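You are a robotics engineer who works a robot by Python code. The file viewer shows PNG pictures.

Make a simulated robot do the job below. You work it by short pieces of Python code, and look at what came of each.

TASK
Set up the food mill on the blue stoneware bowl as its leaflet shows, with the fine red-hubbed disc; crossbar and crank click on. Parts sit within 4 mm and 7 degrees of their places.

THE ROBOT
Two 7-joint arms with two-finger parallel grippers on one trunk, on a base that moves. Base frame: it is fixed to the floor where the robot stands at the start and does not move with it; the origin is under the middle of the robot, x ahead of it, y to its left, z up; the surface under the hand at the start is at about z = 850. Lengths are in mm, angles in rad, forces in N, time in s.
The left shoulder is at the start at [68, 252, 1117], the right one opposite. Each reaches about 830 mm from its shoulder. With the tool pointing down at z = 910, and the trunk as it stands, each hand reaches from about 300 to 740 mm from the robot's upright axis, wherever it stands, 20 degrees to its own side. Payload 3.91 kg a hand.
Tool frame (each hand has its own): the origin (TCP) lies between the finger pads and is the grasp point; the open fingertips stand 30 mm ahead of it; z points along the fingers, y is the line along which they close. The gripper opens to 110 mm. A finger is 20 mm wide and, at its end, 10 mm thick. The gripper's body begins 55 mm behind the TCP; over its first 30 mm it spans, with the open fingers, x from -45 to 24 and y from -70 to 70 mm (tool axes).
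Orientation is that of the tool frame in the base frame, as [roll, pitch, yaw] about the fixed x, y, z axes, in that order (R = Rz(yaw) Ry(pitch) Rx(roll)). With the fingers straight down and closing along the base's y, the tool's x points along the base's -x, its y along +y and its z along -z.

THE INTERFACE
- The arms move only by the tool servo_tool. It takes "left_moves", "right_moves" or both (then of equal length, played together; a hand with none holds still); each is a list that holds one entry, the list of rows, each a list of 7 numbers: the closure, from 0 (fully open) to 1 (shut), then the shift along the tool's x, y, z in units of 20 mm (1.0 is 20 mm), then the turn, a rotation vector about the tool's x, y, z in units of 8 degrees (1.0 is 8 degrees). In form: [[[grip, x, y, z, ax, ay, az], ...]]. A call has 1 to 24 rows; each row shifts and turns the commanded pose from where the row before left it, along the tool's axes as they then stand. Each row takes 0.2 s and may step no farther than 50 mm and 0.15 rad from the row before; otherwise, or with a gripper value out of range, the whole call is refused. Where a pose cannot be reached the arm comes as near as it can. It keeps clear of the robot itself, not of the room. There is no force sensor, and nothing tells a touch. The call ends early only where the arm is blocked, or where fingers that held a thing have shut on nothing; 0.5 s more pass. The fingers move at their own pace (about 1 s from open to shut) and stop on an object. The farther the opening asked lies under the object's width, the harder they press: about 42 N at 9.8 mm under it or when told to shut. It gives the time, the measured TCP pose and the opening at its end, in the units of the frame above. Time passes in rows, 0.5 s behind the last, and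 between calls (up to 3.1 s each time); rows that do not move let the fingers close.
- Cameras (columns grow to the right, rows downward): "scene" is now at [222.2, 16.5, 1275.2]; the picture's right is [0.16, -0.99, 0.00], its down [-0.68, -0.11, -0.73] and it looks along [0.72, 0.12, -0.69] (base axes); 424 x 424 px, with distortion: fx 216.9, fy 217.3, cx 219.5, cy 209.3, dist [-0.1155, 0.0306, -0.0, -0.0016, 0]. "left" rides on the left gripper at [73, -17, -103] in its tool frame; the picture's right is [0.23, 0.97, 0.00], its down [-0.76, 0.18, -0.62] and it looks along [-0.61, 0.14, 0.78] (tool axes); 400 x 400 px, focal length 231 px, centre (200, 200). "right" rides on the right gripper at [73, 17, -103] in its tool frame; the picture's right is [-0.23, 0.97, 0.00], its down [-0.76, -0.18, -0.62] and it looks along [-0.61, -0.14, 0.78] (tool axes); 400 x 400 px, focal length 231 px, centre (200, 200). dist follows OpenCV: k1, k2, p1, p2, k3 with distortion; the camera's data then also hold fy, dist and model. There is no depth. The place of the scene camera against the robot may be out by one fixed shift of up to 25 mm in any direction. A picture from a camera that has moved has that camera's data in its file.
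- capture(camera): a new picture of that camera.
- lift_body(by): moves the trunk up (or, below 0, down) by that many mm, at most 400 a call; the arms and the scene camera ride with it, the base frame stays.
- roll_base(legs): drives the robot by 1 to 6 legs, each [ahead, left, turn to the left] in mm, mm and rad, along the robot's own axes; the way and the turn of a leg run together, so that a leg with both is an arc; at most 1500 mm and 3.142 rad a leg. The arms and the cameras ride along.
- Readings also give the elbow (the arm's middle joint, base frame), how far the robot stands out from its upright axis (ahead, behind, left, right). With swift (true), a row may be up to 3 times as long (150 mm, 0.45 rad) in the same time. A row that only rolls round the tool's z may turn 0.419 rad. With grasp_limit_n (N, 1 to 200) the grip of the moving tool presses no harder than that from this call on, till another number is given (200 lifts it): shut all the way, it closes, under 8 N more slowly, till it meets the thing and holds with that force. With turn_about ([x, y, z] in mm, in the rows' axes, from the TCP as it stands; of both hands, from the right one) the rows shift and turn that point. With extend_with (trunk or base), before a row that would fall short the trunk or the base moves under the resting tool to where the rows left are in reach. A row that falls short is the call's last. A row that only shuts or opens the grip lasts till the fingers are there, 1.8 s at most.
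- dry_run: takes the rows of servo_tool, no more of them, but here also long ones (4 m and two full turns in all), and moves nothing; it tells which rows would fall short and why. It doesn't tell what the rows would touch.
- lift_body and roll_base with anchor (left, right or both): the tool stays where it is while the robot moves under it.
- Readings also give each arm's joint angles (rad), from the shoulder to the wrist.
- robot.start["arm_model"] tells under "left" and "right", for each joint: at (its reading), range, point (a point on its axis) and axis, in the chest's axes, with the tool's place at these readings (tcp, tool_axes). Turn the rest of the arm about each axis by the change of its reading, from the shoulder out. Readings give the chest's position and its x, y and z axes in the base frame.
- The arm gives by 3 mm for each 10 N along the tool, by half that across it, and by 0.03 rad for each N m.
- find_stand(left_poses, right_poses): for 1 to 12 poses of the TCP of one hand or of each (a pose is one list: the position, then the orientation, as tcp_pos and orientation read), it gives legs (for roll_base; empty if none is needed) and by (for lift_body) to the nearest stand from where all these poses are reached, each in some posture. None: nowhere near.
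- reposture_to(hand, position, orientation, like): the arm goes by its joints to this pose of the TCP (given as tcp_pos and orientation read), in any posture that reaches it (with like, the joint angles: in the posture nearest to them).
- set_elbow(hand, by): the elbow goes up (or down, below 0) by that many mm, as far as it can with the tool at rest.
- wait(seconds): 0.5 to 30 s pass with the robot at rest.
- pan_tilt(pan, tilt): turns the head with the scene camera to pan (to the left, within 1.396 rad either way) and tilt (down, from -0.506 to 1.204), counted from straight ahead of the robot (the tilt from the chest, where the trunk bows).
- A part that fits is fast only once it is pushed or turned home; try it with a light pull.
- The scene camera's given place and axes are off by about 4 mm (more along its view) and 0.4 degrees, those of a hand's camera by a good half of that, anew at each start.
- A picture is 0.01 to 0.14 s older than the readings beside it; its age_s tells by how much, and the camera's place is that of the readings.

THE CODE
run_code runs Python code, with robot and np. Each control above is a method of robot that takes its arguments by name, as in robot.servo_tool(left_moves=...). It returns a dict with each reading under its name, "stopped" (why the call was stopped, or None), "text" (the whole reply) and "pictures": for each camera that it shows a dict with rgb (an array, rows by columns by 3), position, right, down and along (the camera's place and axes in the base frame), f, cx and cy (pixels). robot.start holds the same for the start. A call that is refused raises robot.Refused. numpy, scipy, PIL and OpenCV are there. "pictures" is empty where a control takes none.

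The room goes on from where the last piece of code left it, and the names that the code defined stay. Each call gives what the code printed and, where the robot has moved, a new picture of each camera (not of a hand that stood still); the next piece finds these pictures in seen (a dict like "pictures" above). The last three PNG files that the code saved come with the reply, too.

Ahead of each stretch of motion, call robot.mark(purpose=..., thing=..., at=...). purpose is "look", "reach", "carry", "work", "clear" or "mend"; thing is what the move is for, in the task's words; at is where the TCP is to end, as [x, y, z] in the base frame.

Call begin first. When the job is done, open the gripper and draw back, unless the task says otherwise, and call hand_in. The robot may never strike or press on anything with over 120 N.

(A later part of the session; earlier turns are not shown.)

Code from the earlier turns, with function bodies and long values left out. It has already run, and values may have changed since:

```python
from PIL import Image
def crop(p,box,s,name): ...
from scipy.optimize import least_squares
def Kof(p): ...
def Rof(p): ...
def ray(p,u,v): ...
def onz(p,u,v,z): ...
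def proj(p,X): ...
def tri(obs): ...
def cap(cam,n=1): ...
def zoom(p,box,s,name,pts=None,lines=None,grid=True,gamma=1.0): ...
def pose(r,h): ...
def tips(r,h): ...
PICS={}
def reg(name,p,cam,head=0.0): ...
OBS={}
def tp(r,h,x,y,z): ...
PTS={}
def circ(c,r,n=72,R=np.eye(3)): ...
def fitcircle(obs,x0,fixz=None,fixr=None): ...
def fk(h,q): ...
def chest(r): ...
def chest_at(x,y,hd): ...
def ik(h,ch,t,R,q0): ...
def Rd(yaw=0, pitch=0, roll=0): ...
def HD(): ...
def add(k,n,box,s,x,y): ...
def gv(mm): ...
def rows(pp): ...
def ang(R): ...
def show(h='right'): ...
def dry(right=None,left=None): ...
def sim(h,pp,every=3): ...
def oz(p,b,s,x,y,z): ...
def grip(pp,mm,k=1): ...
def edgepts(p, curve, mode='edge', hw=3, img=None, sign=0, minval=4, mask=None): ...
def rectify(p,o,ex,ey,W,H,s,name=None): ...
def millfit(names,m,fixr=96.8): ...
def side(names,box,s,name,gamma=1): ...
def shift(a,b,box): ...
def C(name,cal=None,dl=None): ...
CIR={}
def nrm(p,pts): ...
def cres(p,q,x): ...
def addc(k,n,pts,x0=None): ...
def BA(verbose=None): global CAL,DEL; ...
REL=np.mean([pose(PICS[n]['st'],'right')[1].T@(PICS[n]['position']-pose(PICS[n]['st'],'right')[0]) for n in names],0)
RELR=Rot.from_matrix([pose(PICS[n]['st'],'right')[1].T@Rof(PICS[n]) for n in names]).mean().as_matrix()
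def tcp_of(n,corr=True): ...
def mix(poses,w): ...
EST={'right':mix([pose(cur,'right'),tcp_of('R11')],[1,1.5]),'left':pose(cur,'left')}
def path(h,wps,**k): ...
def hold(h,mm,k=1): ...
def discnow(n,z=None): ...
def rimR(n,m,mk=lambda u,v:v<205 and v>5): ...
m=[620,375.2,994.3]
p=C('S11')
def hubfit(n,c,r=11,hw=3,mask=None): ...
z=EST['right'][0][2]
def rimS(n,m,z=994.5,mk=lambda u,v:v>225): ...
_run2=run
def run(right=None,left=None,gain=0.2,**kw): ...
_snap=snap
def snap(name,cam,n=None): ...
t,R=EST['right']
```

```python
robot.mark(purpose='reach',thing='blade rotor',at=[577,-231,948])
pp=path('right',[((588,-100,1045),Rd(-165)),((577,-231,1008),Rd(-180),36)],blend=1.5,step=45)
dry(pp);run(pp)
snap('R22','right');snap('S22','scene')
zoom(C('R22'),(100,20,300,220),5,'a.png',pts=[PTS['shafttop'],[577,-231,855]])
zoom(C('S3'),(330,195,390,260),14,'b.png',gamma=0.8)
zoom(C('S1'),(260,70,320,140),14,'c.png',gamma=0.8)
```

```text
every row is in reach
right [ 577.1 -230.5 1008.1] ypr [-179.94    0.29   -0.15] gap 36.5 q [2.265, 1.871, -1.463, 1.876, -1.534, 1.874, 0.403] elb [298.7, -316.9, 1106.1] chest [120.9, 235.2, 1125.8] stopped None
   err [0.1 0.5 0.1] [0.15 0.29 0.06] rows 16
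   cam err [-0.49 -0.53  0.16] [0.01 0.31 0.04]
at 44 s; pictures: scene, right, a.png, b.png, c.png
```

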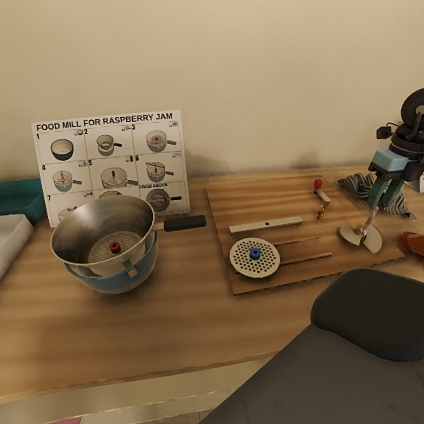

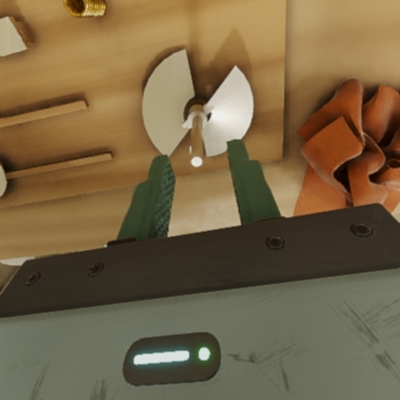

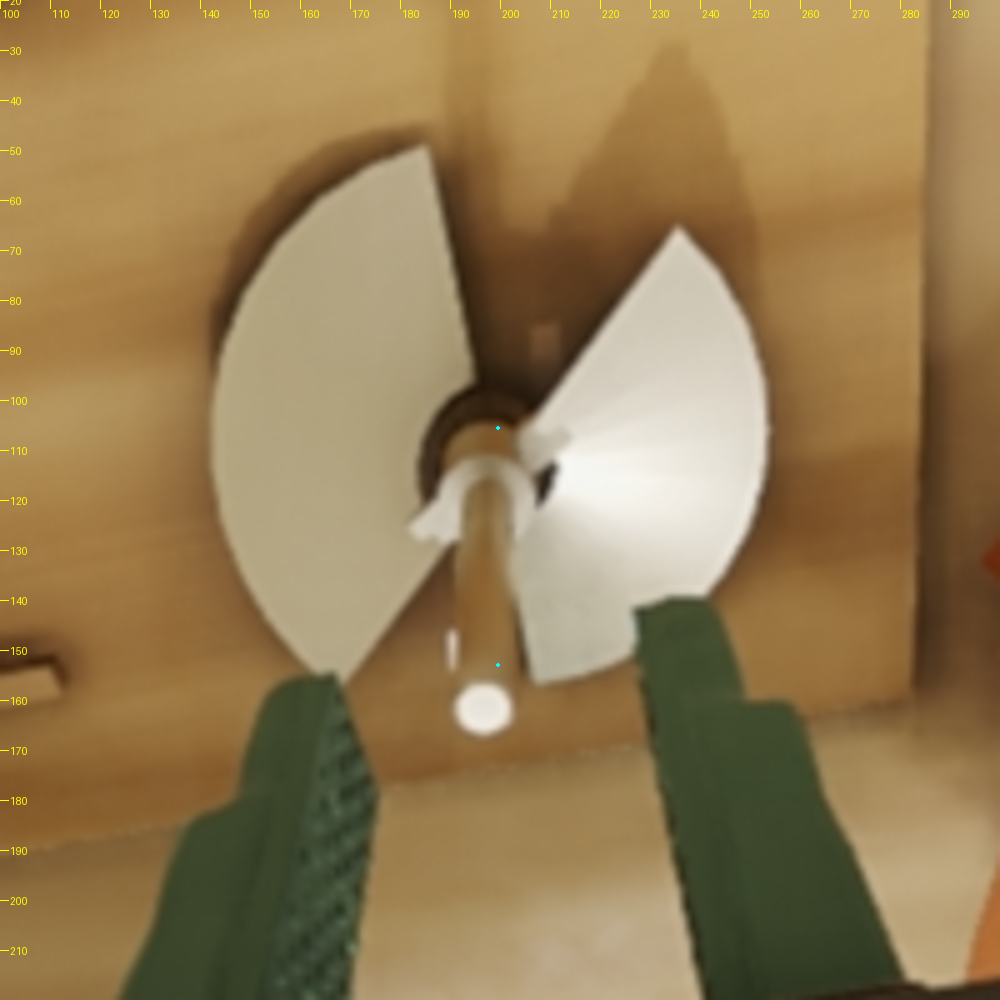

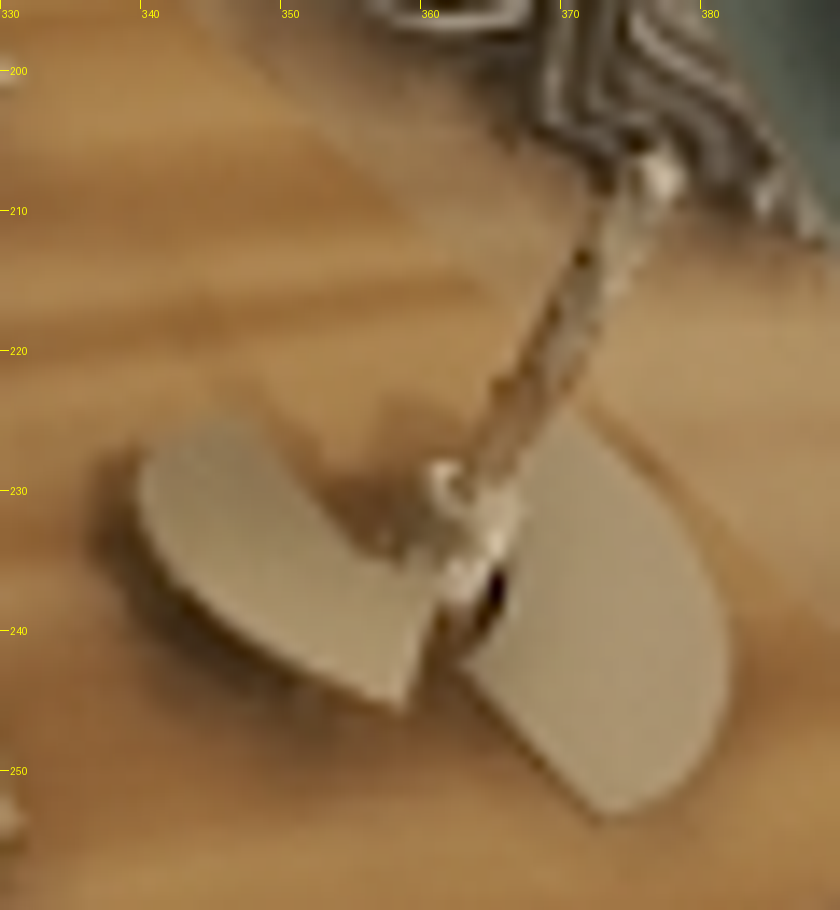

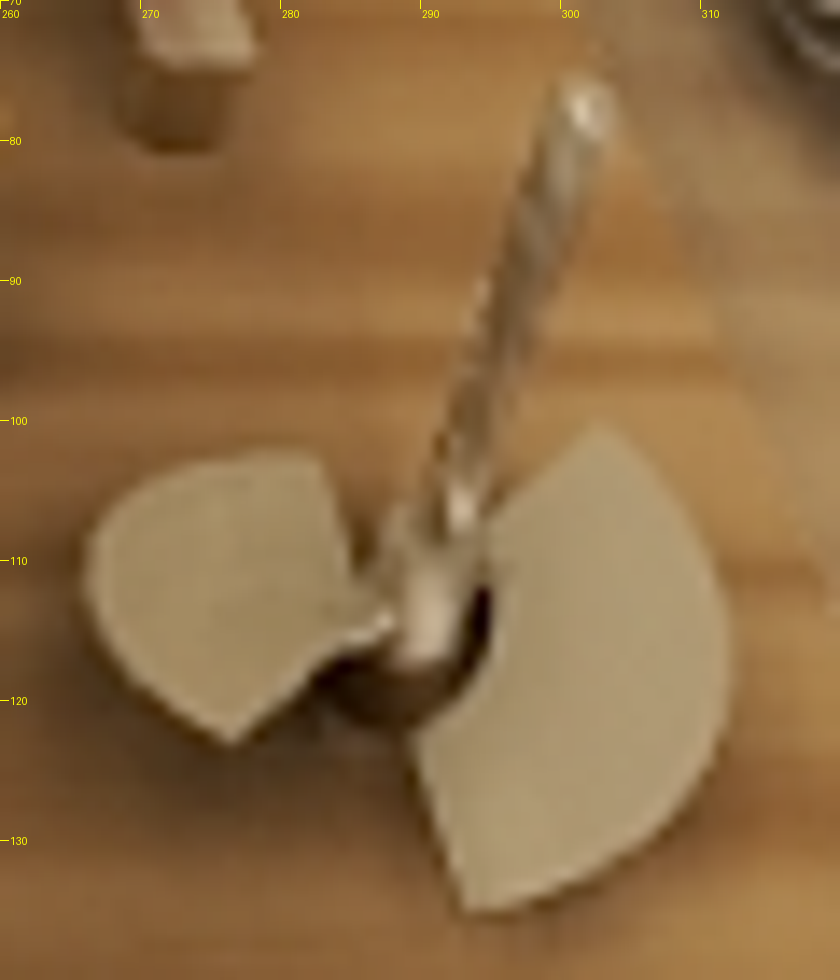

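```python
side(['S3','S11','S22'],(335,195,390,260),6.3,'a.png',gamma=0.8)
zoom(C('S22'),(330,195,390,260),14,'b.png',gamma=0.8)
zoom(C('R22'),(175,90,220,172),12,'c.png')
for n in ('S4','S6','S7','S9','S11','S12','S22'): print(n,shift('S3',n,(335,228,388,256)),shift('S3',n,(228,235,285,300)))
```

```text
S4 [-0.01 -0.01] [-0.07 -0.  ]
S6 [-0.08  0.01] [-0.09  0.04]
S7 [0.14 0.01] [0.12 0.05]
S9 [0.15 0.02] [0.11 0.04]
S11 [-0.05  0.1 ] [ 0.08 -0.01]
S12 [-0.07  0.1 ] [ 0.04 -0.01]
S22 [-0.21 -0.  ] [-0.01  0.08]
at 44 s; pictures: a.png, b.png, c.png
```

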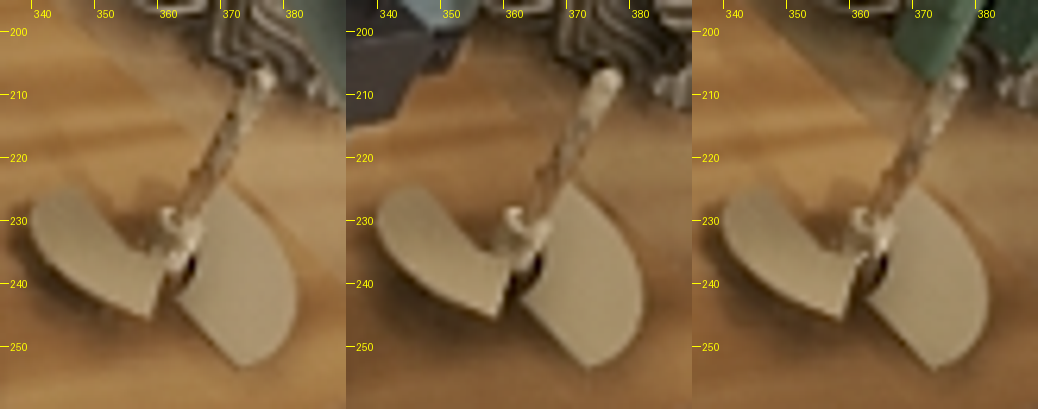

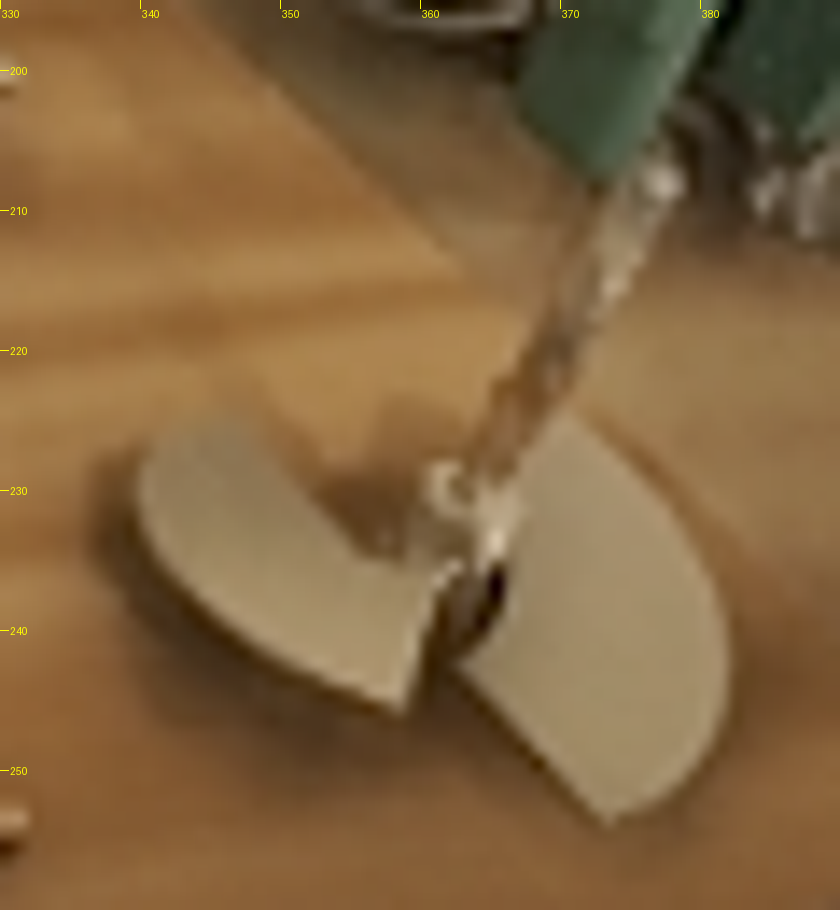

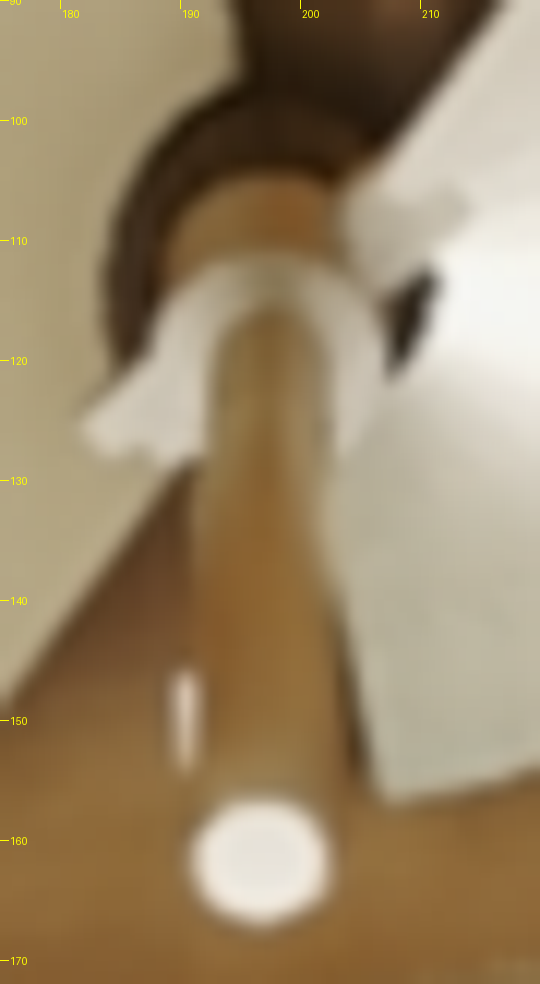

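```python
ba=(100,20);bs1=(260,70);bs2=(330,195);bs0=(295,165);br0=(100,90)
add('shafttop','R22',(175,90),12,260,862);add('shafttop','S11',(335,195),6.3,608-346,79)
for k,o in dict(bl0=[('R22',ba,5,427,143),('S1',bs1,14,318,456),('S0',bs0,10,372,588),('R0',br0,4,278,406)],
 bl130=[('S22',bs2,14,404,715),('S1',bs1,14,232,745),('S0',bs0,10,296,800),('R0',br0,4,299,265),('R11',(0,0),2.6,931,394)],
 bl180=[('R22',ba,5,534,686),('S22',bs2,14,610,825),('S1',bs1,14,466,912),('S0',bs0,10,455,952),('R0',br0,4,209,226),('R11',(0,0),2.6,1011,390)],
 bl310=[('R22',ba,5,678,224),('S22',bs2,14,565,410),('S1',bs1,14,600,420),('S0',bs0,10,583,606),('R0',br0,4,191,415)]).items():
    OBS.pop(k,None)
    for a in o: add(k,*a)
OBS['hub3']=[('R20',160+(522-344)/4.3,90+342/4.3),('R21',160+(857-688)/4.3,90+62/4.3)]
m=[625,377,994.3]
addc('rim3','R21',rimR('R21',m),m+[97])
p=C('S22');addc('rim3','S22',edgepts(p,circ(m,97,120),'ridge',hw=2,sign=1,mask=lambda u,v:v>225))
BA(['shafttop','bl0','bl130','bl180','bl310','hub3','rim3','bowl'])
print((PTS['bl0']+PTS['bl180'])/2,(PTS['bl130']+PTS['bl310'])/2,PTS['bl0']-PTS['bl180'],PTS['bl130']-PTS['bl310'])
x=PTS['shafttop']
zoom(C('R22'),(175,90,220,172),12,'c.png',lines=[circ(x,4),circ([x[0],x[1],x[2]-2],5),circ([x[0],x[1],890],5),circ([x[0],x[1],890],10),circ([x[0],x[1],872],10)])
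zoom(C('S22'),(100,235,135,265),25,'b.png',gamma=0.7,pts=[PTS['hub3']])
```

```text
shafttop [ 573.56 -228.73  969.25] [('S0', [-0.0, 0.0]), ('R0', [0.3, -0.6]), ('S1', [0.3, -0.2]), ('R22', [-0.1, -0.2]), ('S11', [0.5, -0.1])]
bl0 [ 630.42 -230.7   861.68] [('R22', [-0.2, -0.0]), ('S1', [0.2, -0.0]), ('S0', [-0.1, 0.2]), ('R0', [-0.5, 0.0])]
bl130 [ 537.94 -187.25  883.64] [('S22', [0.2, -0.2]), ('S1', [-0.0, -0.1]), ('S0', [0.0, -0.0]), ('R0', [-0.2, -0.1]), ('R11', [-0.1, -0.1])]
bl180 [ 518.7  -227.75  862.09] [('R22', [0.5, -0.0]), ('S22', [-0.4, 0.2]), ('S1', [0.1, 0.3]), ('S0', [0.1, -0.6]), ('R0', [0.5, 0.1]), ('R11', [0.0, 0.2])]
bl310 [ 610.83 -271.56  882.87] [('R22', [0.2, 0.2]), ('S22', [-4.8, -2.7]), ('S1', [0.1, 0.2]), ('S0', [-0.5, 0.1]), ('R0', [-0.7, -0.0])]
hub3 [626.8  377.87 931.45] [('R20', [0.0, -0.0]), ('R21', [-0.0, 0.0])]
bowl [624.87 377.23 947.25  90.22] [('S0', 91, -0.04, 0.33), ('S3', 91, -0.03, 0.45), ('R2', 69, -0.12, 0.32), ('L2', 15, 0.06, 0.61), ('L0', 54, 0.39, 0.63), ('R7', 12, 0.02, 0.11)]
rim3 [625.49 377.24 994.13  97.13] [('R21', 58, -0.0, 0.07), ('S22', 58, -0.01, 0.2)]
{'scene': array([ -0.12,   3.49,  -3.1 ,   0.13,  -0.18,   0.05,  -3.08, -18.31,  -8.74]), 'left': array([-0.03,  3.51,  0.95,  0.08,  0.03,  0.29]), 'right': array([ 0.13,  1.08, -0.69,  0.02,  0.13, -0.03])} 135.9
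[ 574.56 -229.23  861.88] [ 574.38 -229.4   883.26] [111.72  -2.95  -0.42] [-72.89  84.31   0.77]
at 44 s; pictures: c.png, b.png
```

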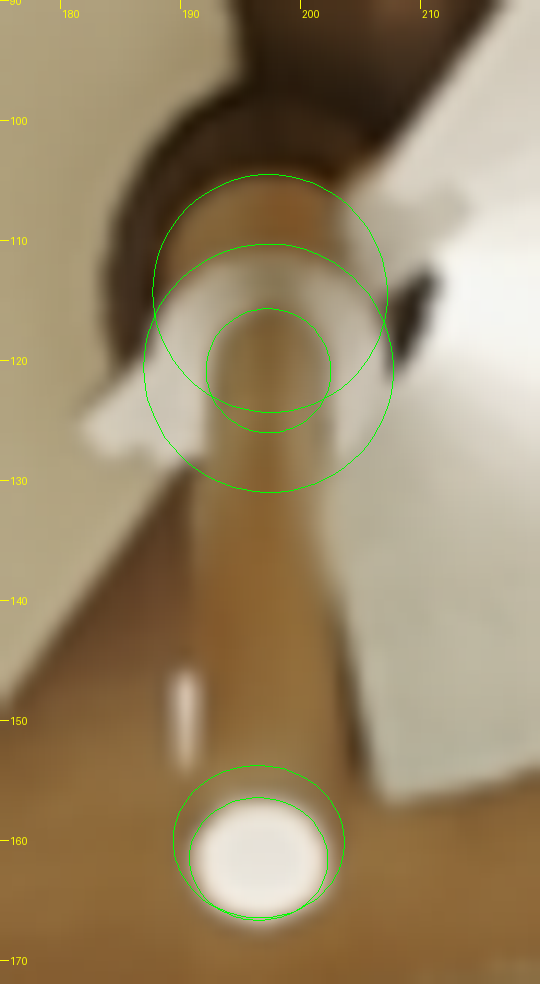

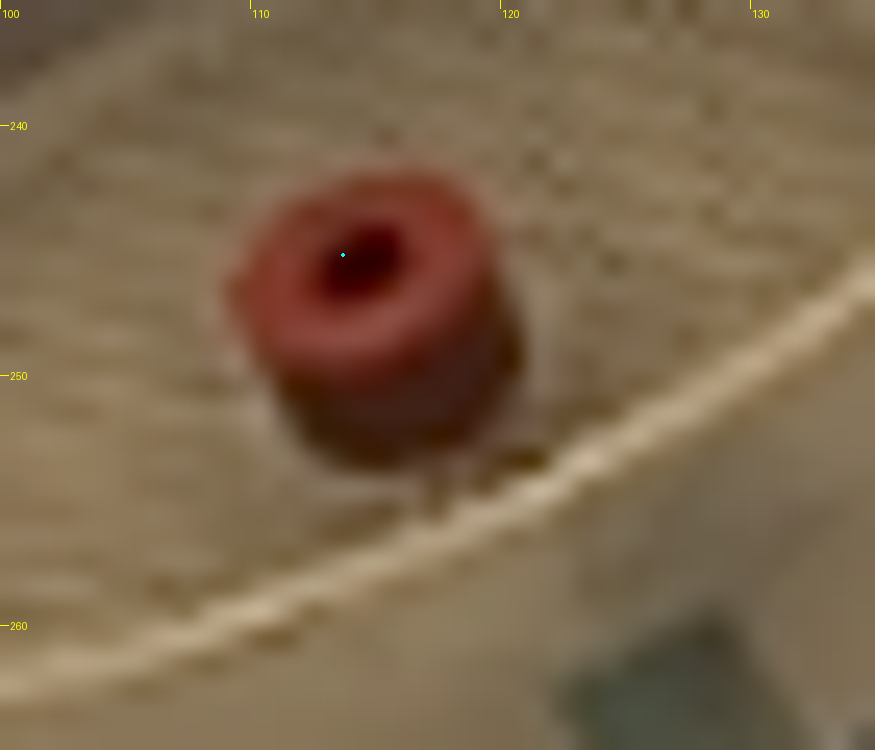

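```python
OBS['bl310']=[o for o in OBS['bl310'] if o[0]!='S22']
add('hub3','S22',(100,235),25,362,262)
BA(['shafttop','hub3','rim3','bowl'])
c=(PTS['bl0']+PTS['bl180']+PTS['bl130']+PTS['bl310'])/4;print(c)
x=(PTS['shafttop']*2+c)/3
robot.mark(purpose='reach',thing='blade rotor',at=[x[0],x[1],952])
run(grip(path('right',[((x[0],x[1],995),Rd(-180)),((x[0],x[1],952),Rd(-180),24)],step=22),0))
snap('R23','right');snap('S23','scene');g23=EST['right']
RP=np.array([PTS[k] for k in('shafttop','bl0','bl130','bl180','bl310')])
zoom(C('R23'),(100,30,300,240),5,'a.png',pts=RP)
```

```text
shafttop [ 573.63 -228.82  969.11] [('S0', [-0.1, 0.0]), ('R0', [0.3, -0.6]), ('S1', [0.3, -0.2]), ('R22', [-0.1, -0.1]), ('S11', [0.3, -0.2])]
hub3 [626.72 377.16 929.9 ] [('R20', [0.0, -0.0]), ('R21', [0.0, 0.1]), ('S22', [-0.2, 0.1])]
bowl [624.82 377.22 947.17  90.21] [('S0', 91, -0.05, 0.32), ('S3', 91, -0.03, 0.44), ('R2', 69, -0.12, 0.31), ('L2', 15, 0.06, 0.6), ('L0', 54, 0.39, 0.63), ('R7', 12, 0.02, 0.11)]
rim3 [625.47 377.12 994.15  97.18] [('R21', 58, -0.0, 0.07), ('S22', 58, 0.01, 0.2)]
{'scene': array([ -0.07,   3.09,  -3.28,   0.11,  -0.13,   0.06,  -3.26, -17.91,  -9.07]), 'left': array([0.  , 3.49, 0.94, 0.08, 0.03, 0.29]), 'right': array([ 0.16,  1.01, -0.7 ,  0.02,  0.13, -0.04])} 93.0
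[ 574.58 -229.39  872.46]
right [ 572.9 -227.4  951.8] ypr [179.94  -0.     0.09] gap 9.2 q [2.187, 1.916, -1.576, 1.929, -1.573, 1.686, 0.408] elb [280.8, -322.5, 1106.1] chest [120.9, 235.2, 1125.8] stopped None
   err [-1.05  1.61 -0.2 ] [-0.09  0.   -0.06] rows 5
   cam err [-0.93  0.58 -0.49] [-0.17  0.08  0.04]
at 46 s; pictures: scene, right, a.png
```

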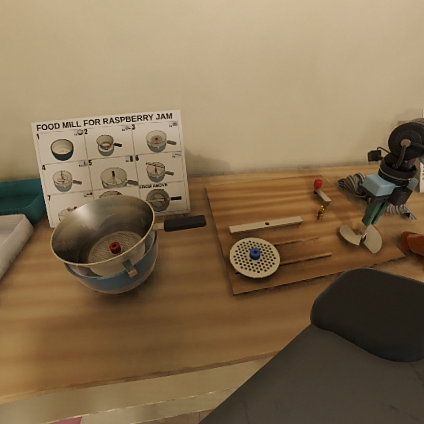

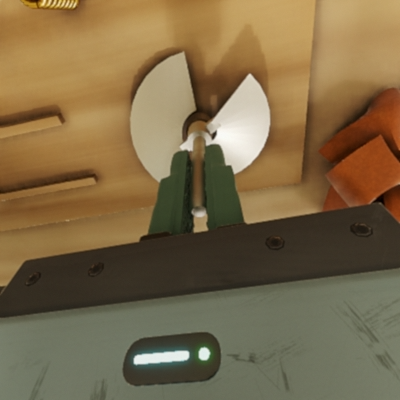

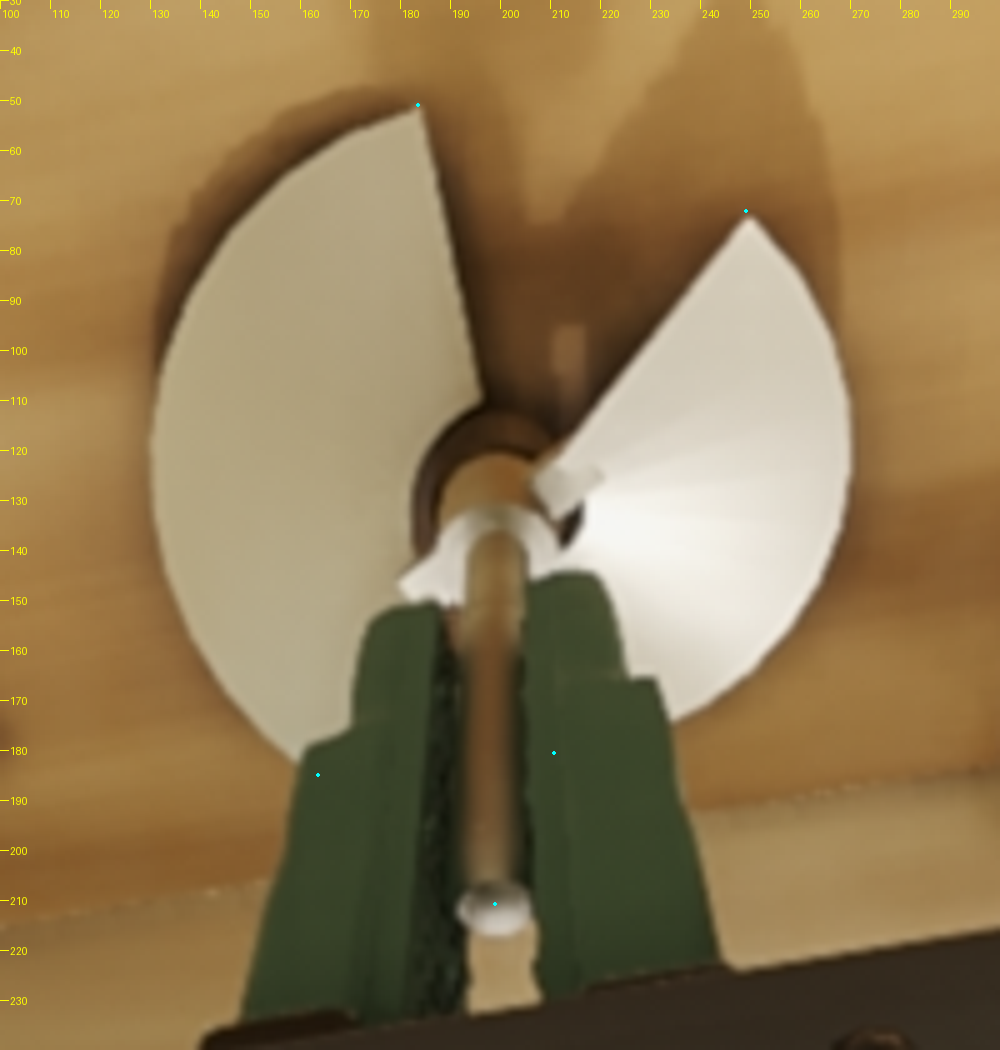

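```python
robot.mark(purpose='carry',thing='blade rotor',at=[626.7,377.3,1010])
t,R=EST['right']
pp=path('right',[(t+[0,0,55],None),((605,-60,1085),Rd(-155)),((620,190,1118),Rd(-115)),((626.7,377.3,1114),Rd(-89))],blend=0.7,step=42)
print(len(pp)-1);dry(pp);run(pp)
snap('R24','right');snap('S24','scene')
side(['R23','R24'],(115,35,285,230),3.1,'a.png',gamma=0.8)
zoom(C('S24'),(60,170,160,280),9,'b.png',gamma=0.7,pts=[PTS['hub3']])
print(rimS('S24',[624,376]))
```

```text
19
every row is in reach
right [ 628.2  377.7 1113. ] ypr [-89.07   0.17   0.09] gap 9.1 q [2.403, 0.209, -1.541, 1.138, -1.311, 1.799, -0.227] elb [540.3, 92.1, 1227.4] chest [119.9, 234.0, 1126.6] stopped None
   err [ 1.5  0.4 -1. ] [-0.17 -0.09 -0.07] rows 19
   cam err [ 1.06 -0.67 -0.84] [-0.26 -0.13 -0.03]
(array([624.95, 376.84, 994.5 ,  97.  ]), np.float64(0.16689016325851896))
at 50 s; pictures: scene, right, a.png, b.png
```

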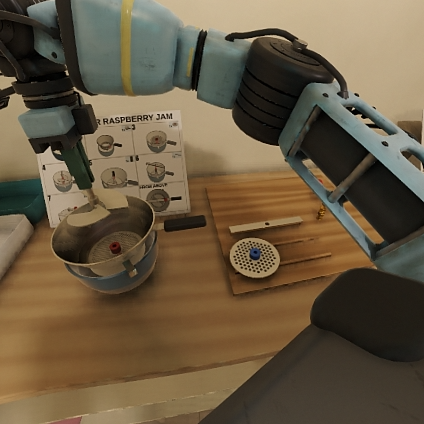

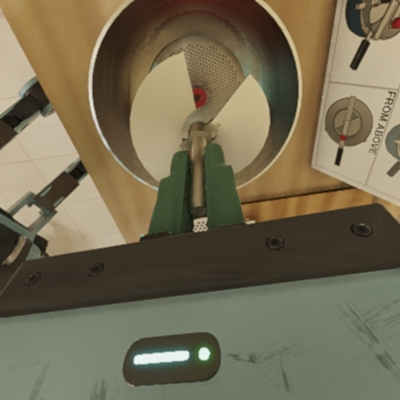

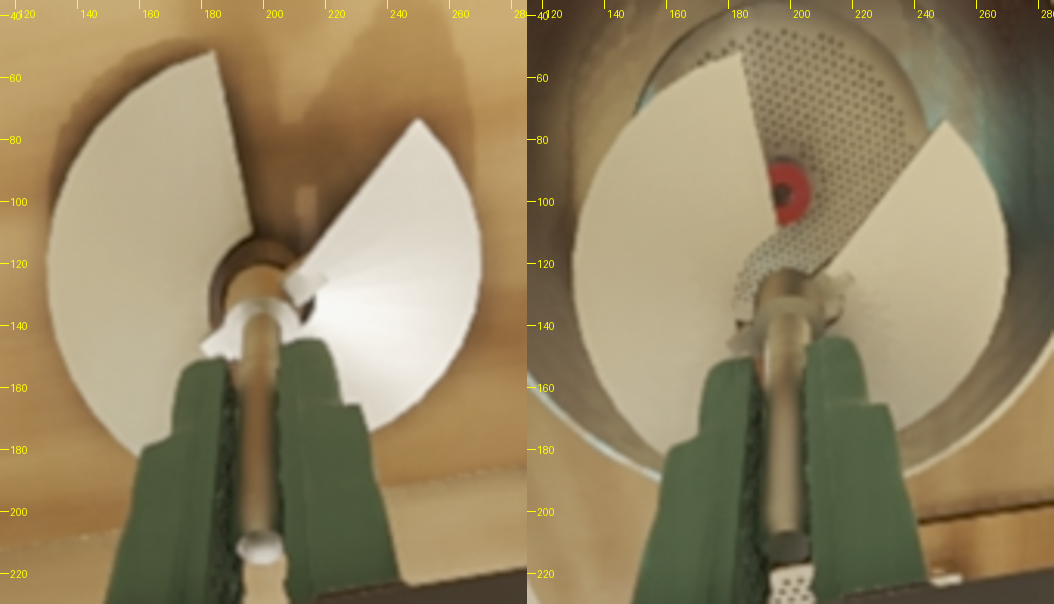

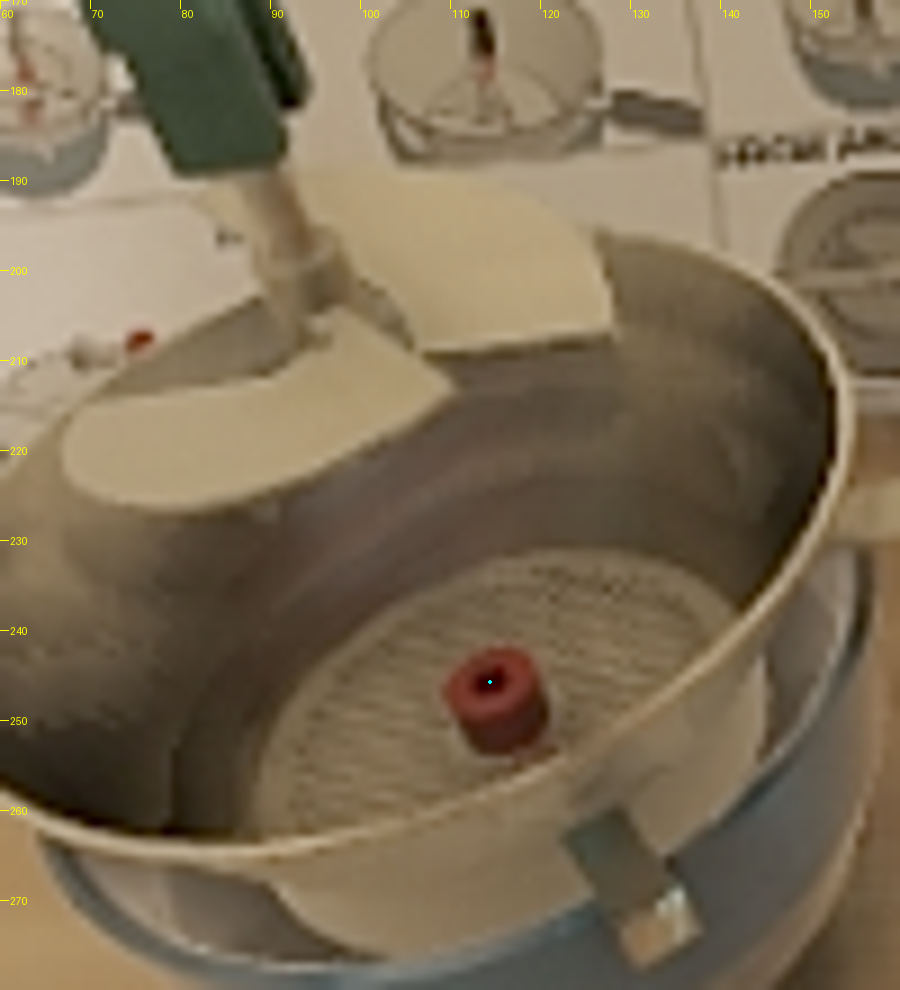

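```python
R23=C('R23');b=(100,30)
ds=[]
for k,(x,y) in dict(bl0=(422,106),bl310=(749,213),shafttop=(496,908)).items():
    d=oz(R23,b,5,x,y,PTS[k][2])-PTS[k];ds.append(d);print(k,d)
c=(PTS['bl0']+PTS['bl180']+PTS['bl130']+PTS['bl310'])/4+(ds[0]+ds[1])/2
col=np.array([(441,497),(450,475),(470,459),(497,453),(520,458)])/5+b
print('collar bottom',fitcircle([(R23,col)],[574,-229,872,9],fixz=872,fixr=9))
inn=np.array([(478,405),(445,425),(420,465),(412,510),(418,555)])/5+b
print(c)
t,R=g23;PIN=R.T@(np.array([c[0]-0.1,c[1]+0.15,862])-t);TOP=R.T@(PTS['shafttop']+ds[2]-t);print('pin,top in tool',PIN,TOP)
e=hubfit('R24',PTS['hub3'],mask=lambda u,v:u>197 and v>90);print(len(e),fitcircle([(C('R24'),e)],list(PTS['hub3'])+[11],fixz=929.7,fixr=11))
e=rimR('R24',CIR['rim3']['x'][:3],lambda u,v:5<v<185);print(len(e),fitcircle([(C('R24'),e)],CIR['rim3']['x'],fixr=97.1),EST['right'][0])
Rt=Rd(-89);tt=np.array([626.7,377.2,940])-Rt@PIN;print(tt)
run(path('right',[(tt,Rt)],step=28))
snap('R25','right',16);snap('S25','scene');snap('L25','left')
t,R=EST['right'];pn=t+R@PIN;print(pn)
zoom(C('R25'),(170,90,230,160),14,'a.png',gamma=0.7,lines=[circ(PTS['hub3'],11),circ(pn+[0,0,10],9)])
zoom(C('S25'),(85,205,145,275),14,'b.png',gamma=0.6,pts=[PTS['hub3'],pn,pn+[0,0,10]])
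```

```text
bl0 [-0.27 -0.44  0.  ]
bl310 [-0.34 -0.38  0.  ]
shafttop [-0.6   0.03  0.  ]
collar bottom (array([ 574.86, -228.93,  872.  ,    9.  ]), np.float64(0.04726414561827712))
[ 574.28 -229.8   872.46]
pin,top in tool [ 0.44  0.8  89.93] [ -0.72  -0.01 -17.18]
16 (array([624.58, 377.42, 929.7 ,  11.  ]), np.float64(0.06886976668194707))
77 (array([623.41, 377.1 , 993.81,  97.1 ]), np.float64(0.08076302814418161)) [ 626.95  377.25 1113.82]
[ 625.91  376.75 1029.93]
right [ 626.3  377.  1029.7] ypr [-89.19   0.17   0.09] gap 9.1 q [2.279, 0.265, -1.587, 1.288, -1.388, 1.669, -0.159] elb [553.2, 80.8, 1185.1] chest [120.0, 233.8, 1126.6] stopped None
   err [ 0.39  0.25 -0.23] [-0.17 -0.09 -0.19] rows 4
   cam err [0.09 0.26 0.97] [-0.22 -0.19 -0.09]
[626.79 377.19 940.1 ]
at 51 s; pictures: scene, right, a.png, b.png
```

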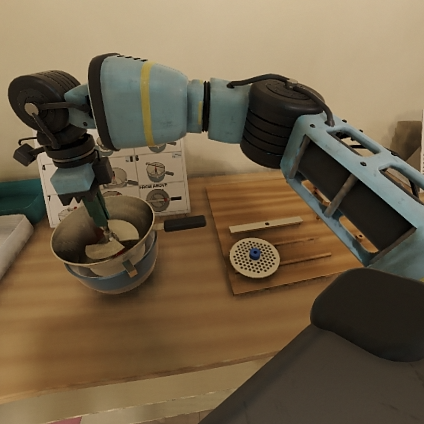

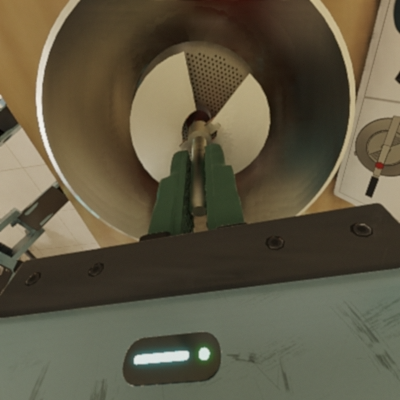

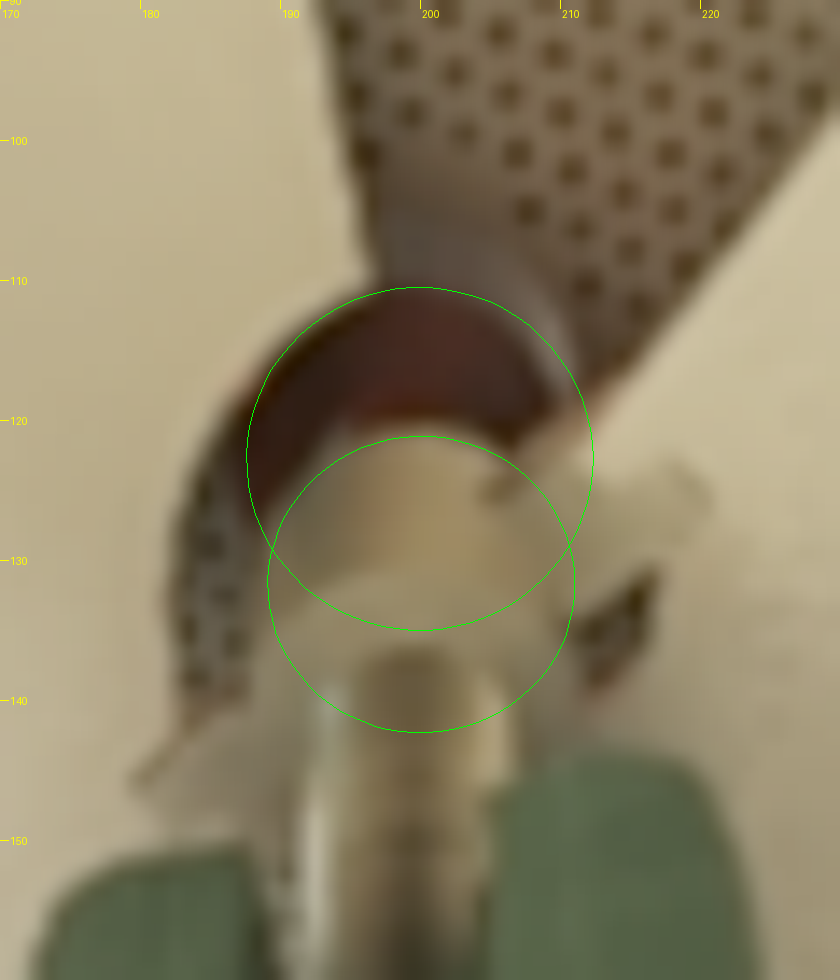

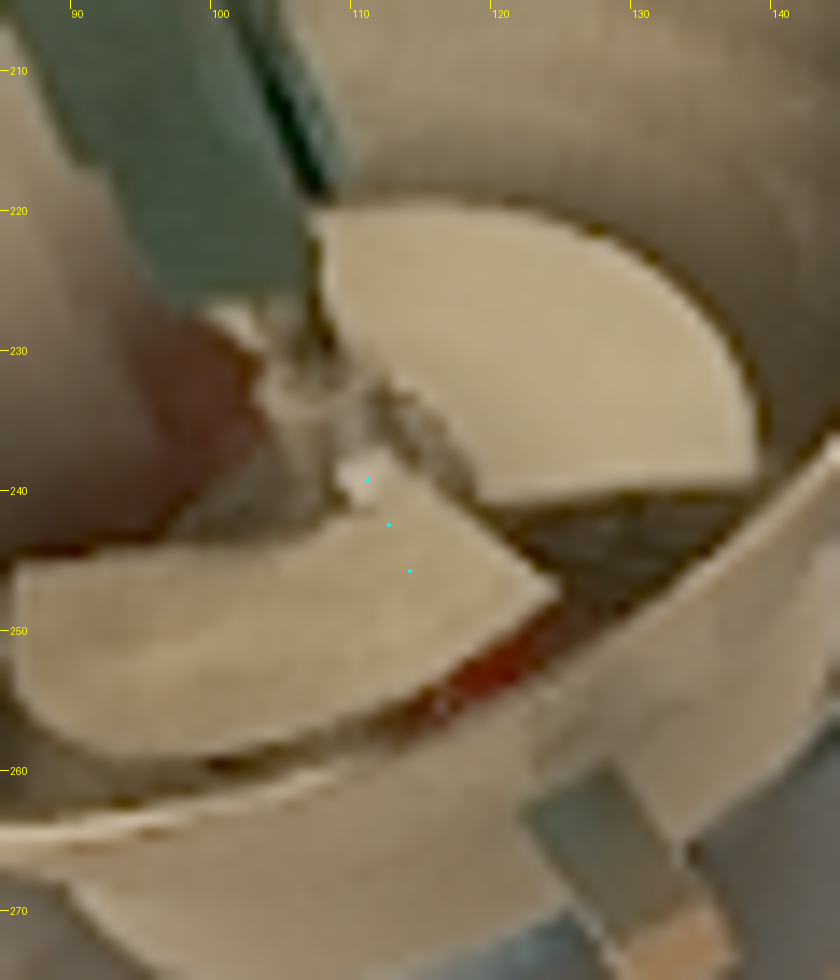

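```python
def helix(c,r,a0,z0=861.9,dz=21.4,n=40):
    u=np.linspace(0.02,0.98,n);a=np.radians(a0+132*u);return np.c_[c[0]+r*np.cos(a),c[1]+r*np.sin(a),z0+dz*u]
def curvedist(q,pts):
    out=[]
    for uv in pts:
        i=np.argmin(np.linalg.norm(q[:-1]-uv,axis=1)); t=q[i+1]-q[i]; t/=np.linalg.norm(t); d=uv-q[i];out.append(t[0]*d[1]-t[1]*d[0])
    return np.array(out)
for n in ('R22','R23'):
    p=C(n);I=p['rgb'][...,2].astype(float);vm=135 if n=='R22' else 168
    E=[edgepts(p,helix([574.3,-229.3],56,a0),hw=3,img=I,mask=lambda u,v:v<vm) for a0 in(-1.5,178.5)]
    Ei=edgepts(p,helix([574.3,-229.3],14,-1.5)[2:25],hw=3,img=I)
    f=lambda x:np.concatenate([curvedist(proj(p,helix(x[:2],x[2],a0,n=400)),e) for a0,e in zip((-1.5,178.5),E)]+[curvedist(proj(p,helix(x[:2],x[3],-1.5,n=400)),Ei)])
    s=least_squares(f,[574.3,-229.3,56,14],diff_step=1e-4);print(n,s.x,s.fun.std(),len(s.fun))
t,R=g23;PIN=R.T@(np.array([s.x[0],s.x[1],870])-t);print(PIN);PIN[2]=90
def rimnow(n,mk=lambda u,v:5<v<190):
    e=rimR(n,CIR['rim3']['x'][:3],mk);x,er=fitcircle([(C(n),e)],CIR['rim3']['x'],fixr=97.1)
    e=rimR(n,x[:3],mk);x,er=fitcircle([(C(n),e)],x,fixr=97.1);print(n,'rim',len(e),x,round(er,2));return x
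for n in ('R21','R24','R25'): x=rimnow(n)
for n in ('R21','R24'):
    e=hubfit(n,PTS['hub3'],mask=(lambda u,v:u>197 and v>90) if n=='R24' else lambda u,v:v>97);print(len(e),fitcircle([(C(n),e)],list(PTS['hub3'])+[11],fixz=929.7,fixr=11))
t,R=EST['right'];print('pin',t+R@PIN,ang(R))
```

```text
R22 [ 574.5  -229.16   55.68   14.25] 0.12861627189451452 77
R23 [ 574.2  -229.29   55.88   14.35] 0.14291541758452425 86
[ 0.46  0.43 81.93]
R21 rim 51 [625.47 377.15 994.26  97.1 ] 0.07
R24 rim 81 [623.41 377.09 993.8   97.1 ] 0.09
R25 rim 45 [624.37 377.66 994.15  97.1 ] 0.15
26 (array([626.76, 377.11, 929.7 ,  11.  ]), np.float64(0.09167339413895653))
16 (array([624.58, 377.42, 929.7 ,  11.  ]), np.float64(0.06886976668194707))
pin [626.43 377.2  940.02] [-89.03   0.04   0.03]
at 51 s; pictures: none, as the robot has not moved
```

```python
t,R=EST['right'];tt=t+[-0.95,0.7,0]
run(path('right',[(tt+[0,0,-3],None),((tt[0],tt[1],1014),None)],step=5))
snap('R26','right',12);snap('S26','scene')
rimnow('R26');t,R=EST['right'];print('pin',t+R@PIN,rimS('S26',[624,376]))
side(['R25','R26'],(165,40,265,230),5,'a.png',gamma=0.7)
```

```text
right [ 626.3  378.5 1013.4] ypr [-89.19   0.17   0.09] gap 9.1 q [2.255, 0.269, -1.597, 1.306, -1.405, 1.644, -0.15] elb [553.5, 79.1, 1176.6] chest [119.9, 233.8, 1126.6] stopped None
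   err [ 1.3  1.  -0.6] [-0.13 -0.06 -0.16] rows 5
   cam err [ 1.6  -0.99  0.09] [-0.18 -0.13 -0.02]
R26 rim 30 [624.96 377.16 994.32  97.1 ] 0.12
pin [625.81 377.81 923.96] (array([624.72, 376.8 , 994.5 ,  97.  ]), np.float64(0.21304161350100903))
at 53 s; pictures: scene, right, a.png
```

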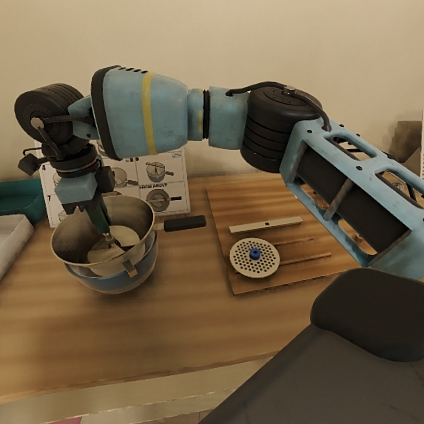

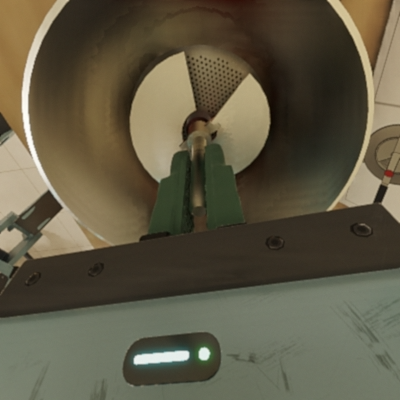

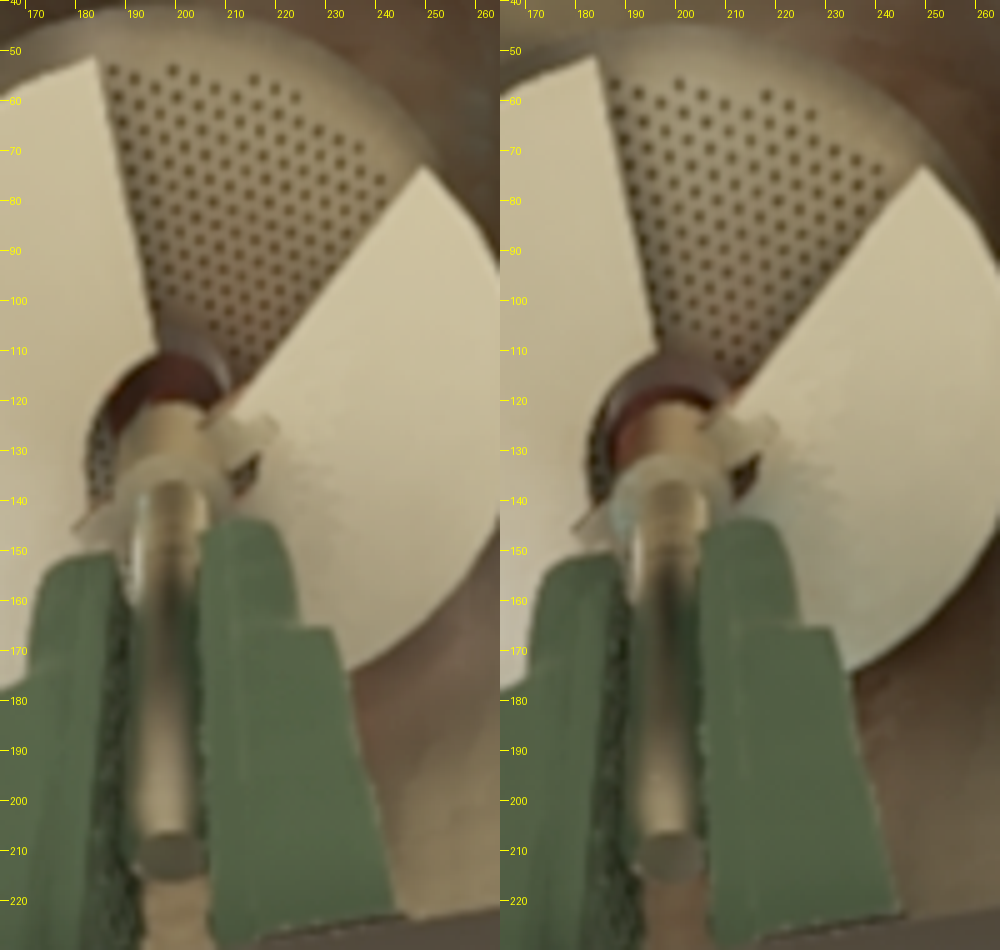

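```python
t,R=EST['right']
run(path('right',[((t[0]-0.3,t[1]-0.2,1009.5),None)],n=2))
snap('R27','right',12);snap('S27','scene')
rimnow('R27');t,R=EST['right'];print('pin',t+R@PIN,rimS('S27',[624,376]),shift('R26','R27',(225,65,275,130)))
side(['R26','R27'],(165,40,265,230),5,'a.png',gamma=0.7)
```

```text
right [ 625.8  377.6 1009.1] ypr [-89.19  -0.4   -0.21] gap 9.1 q [2.244, 0.276, -1.597, 1.314, -1.407, 1.63, -0.147] elb [556.5, 79.5, 1173.8] chest [120.1, 233.6, 1126.6] stopped None
   err [ 0.8   0.34 -0.4 ] [ 0.47  0.26 -0.14] rows 2
   cam err [ 1.19 -0.56 -1.3 ] [ 0.46  0.21 -0.04]
R27 rim 24 [625.48 376.62 994.5   97.1 ] 0.13
pin [625.64 377.72 919.31] (array([624.56, 376.57, 994.5 ,  97.  ]), np.float64(0.5538590594623137)) [0.01 0.1 ]
at 54 s; pictures: scene, right, a.png
```

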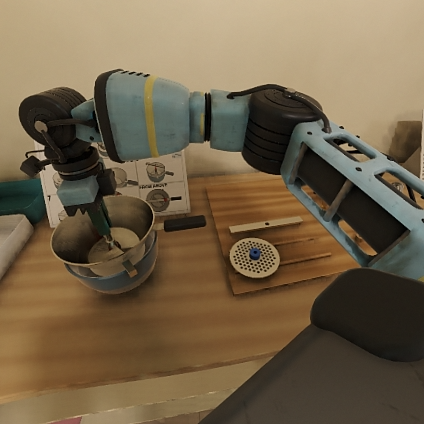

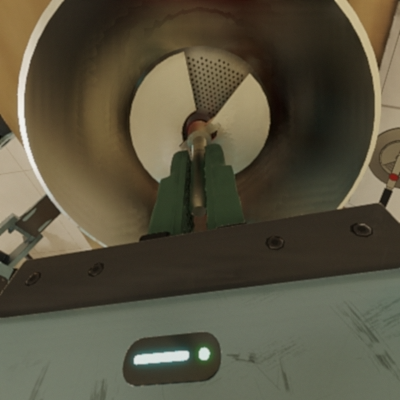

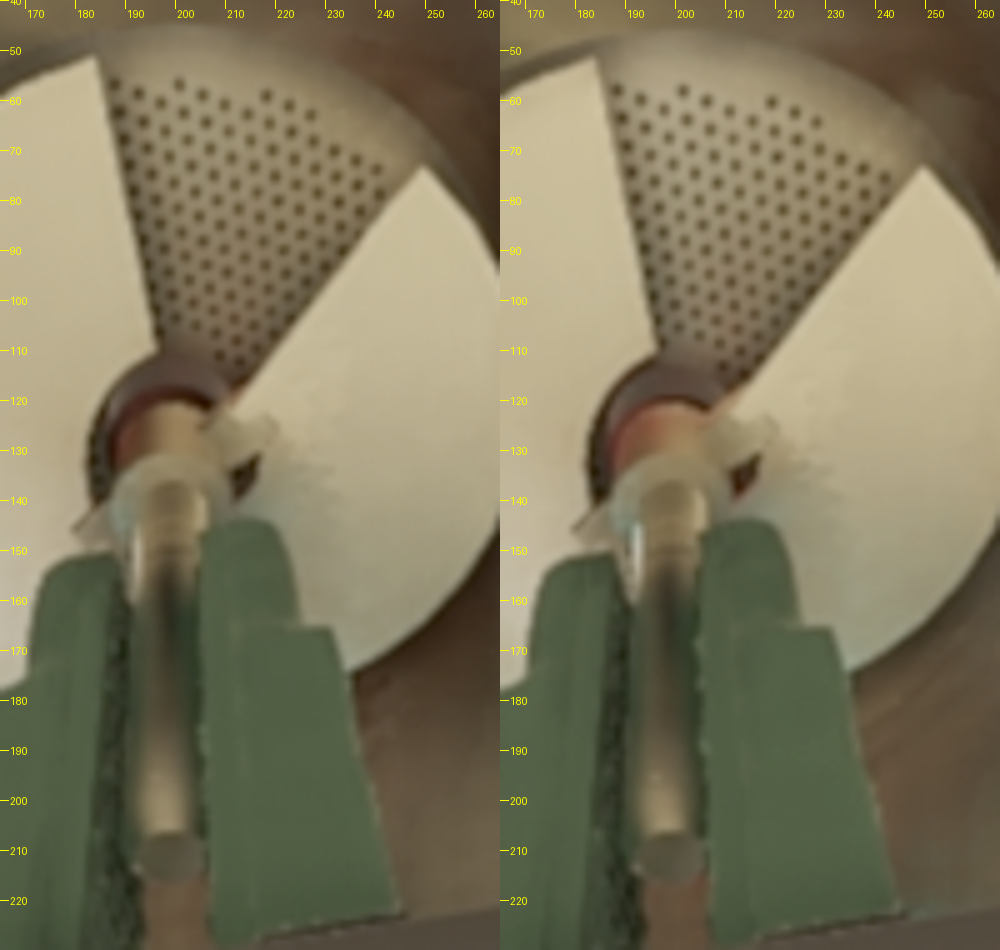

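```python
robot.mark(purpose='clear',thing='blade rotor',at=[625,374,1078])
run(hold('right',36))
snap('R28','right',12)
t,R=EST['right']
run(path('right',[((t[0],t[1]-1,1050),None),((t[0],t[1]-5,1076),None)],step=30))
snap('R29','right',12);snap('S29','scene');snap('L29','left')
rimnow('R29');print(rimS('S29',[624,376]),shift('R27','R28',(235,65,275,120)))
side(['R27','R28','R29'],(165,40,265,230),3.5,'a.png',gamma=0.7)
zoom(C('S29'),(45,180,165,290),8,'b.png',gamma=0.7)
ims=[np.array(zoom(C(n),(u-12,v-16,u+12,v+16),11,'t.jpg',gamma=0.8)) for n,u,v in(('S0',307,204),('S1',256,86),('S11',321,212),('R0',201,207))]
Image.fromarray(np.hstack(ims)).save('c.png')
```

```text
right [ 625.2  377.6 1010.1] ypr [-89.19  -0.4   -0.21] gap 36.2 q [2.246, 0.276, -1.595, 1.314, -1.407, 1.632, -0.148] elb [554.5, 78.5, 1178.1] chest [119.9, 233.8, 1126.6] stopped None
   err [-0.01  0.38  0.79] [ 0.38  0.22 -0.13] rows 1
   cam err [-0.29 -0.32  1.9 ] [ 0.36  0.17 -0.08]
right [ 624.   373.4 1075.8] ypr [-89.19  -0.4   -0.21] gap 36.2 q [2.339, 0.26, -1.539, 1.251, -1.346, 1.742, -0.175] elb [547.8, 78.9, 1207.4] chest [119.9, 233.8, 1126.6] stopped None
   err [-1.17  1.19 -0.2 ] [ 0.3   0.18 -0.11] rows 4
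   cam err [-1.59  0.22  0.29] [0.32 0.19 0.01]
R29 rim 63 [626.05 376.09 993.9   97.1 ] 0.09
(array([624.93, 376.91, 994.5 ,  97.  ]), np.float64(0.23512088576221585)) [-0.25 -0.35]
at 55 s; pictures: scene, right, a.png, b.png, c.png
```

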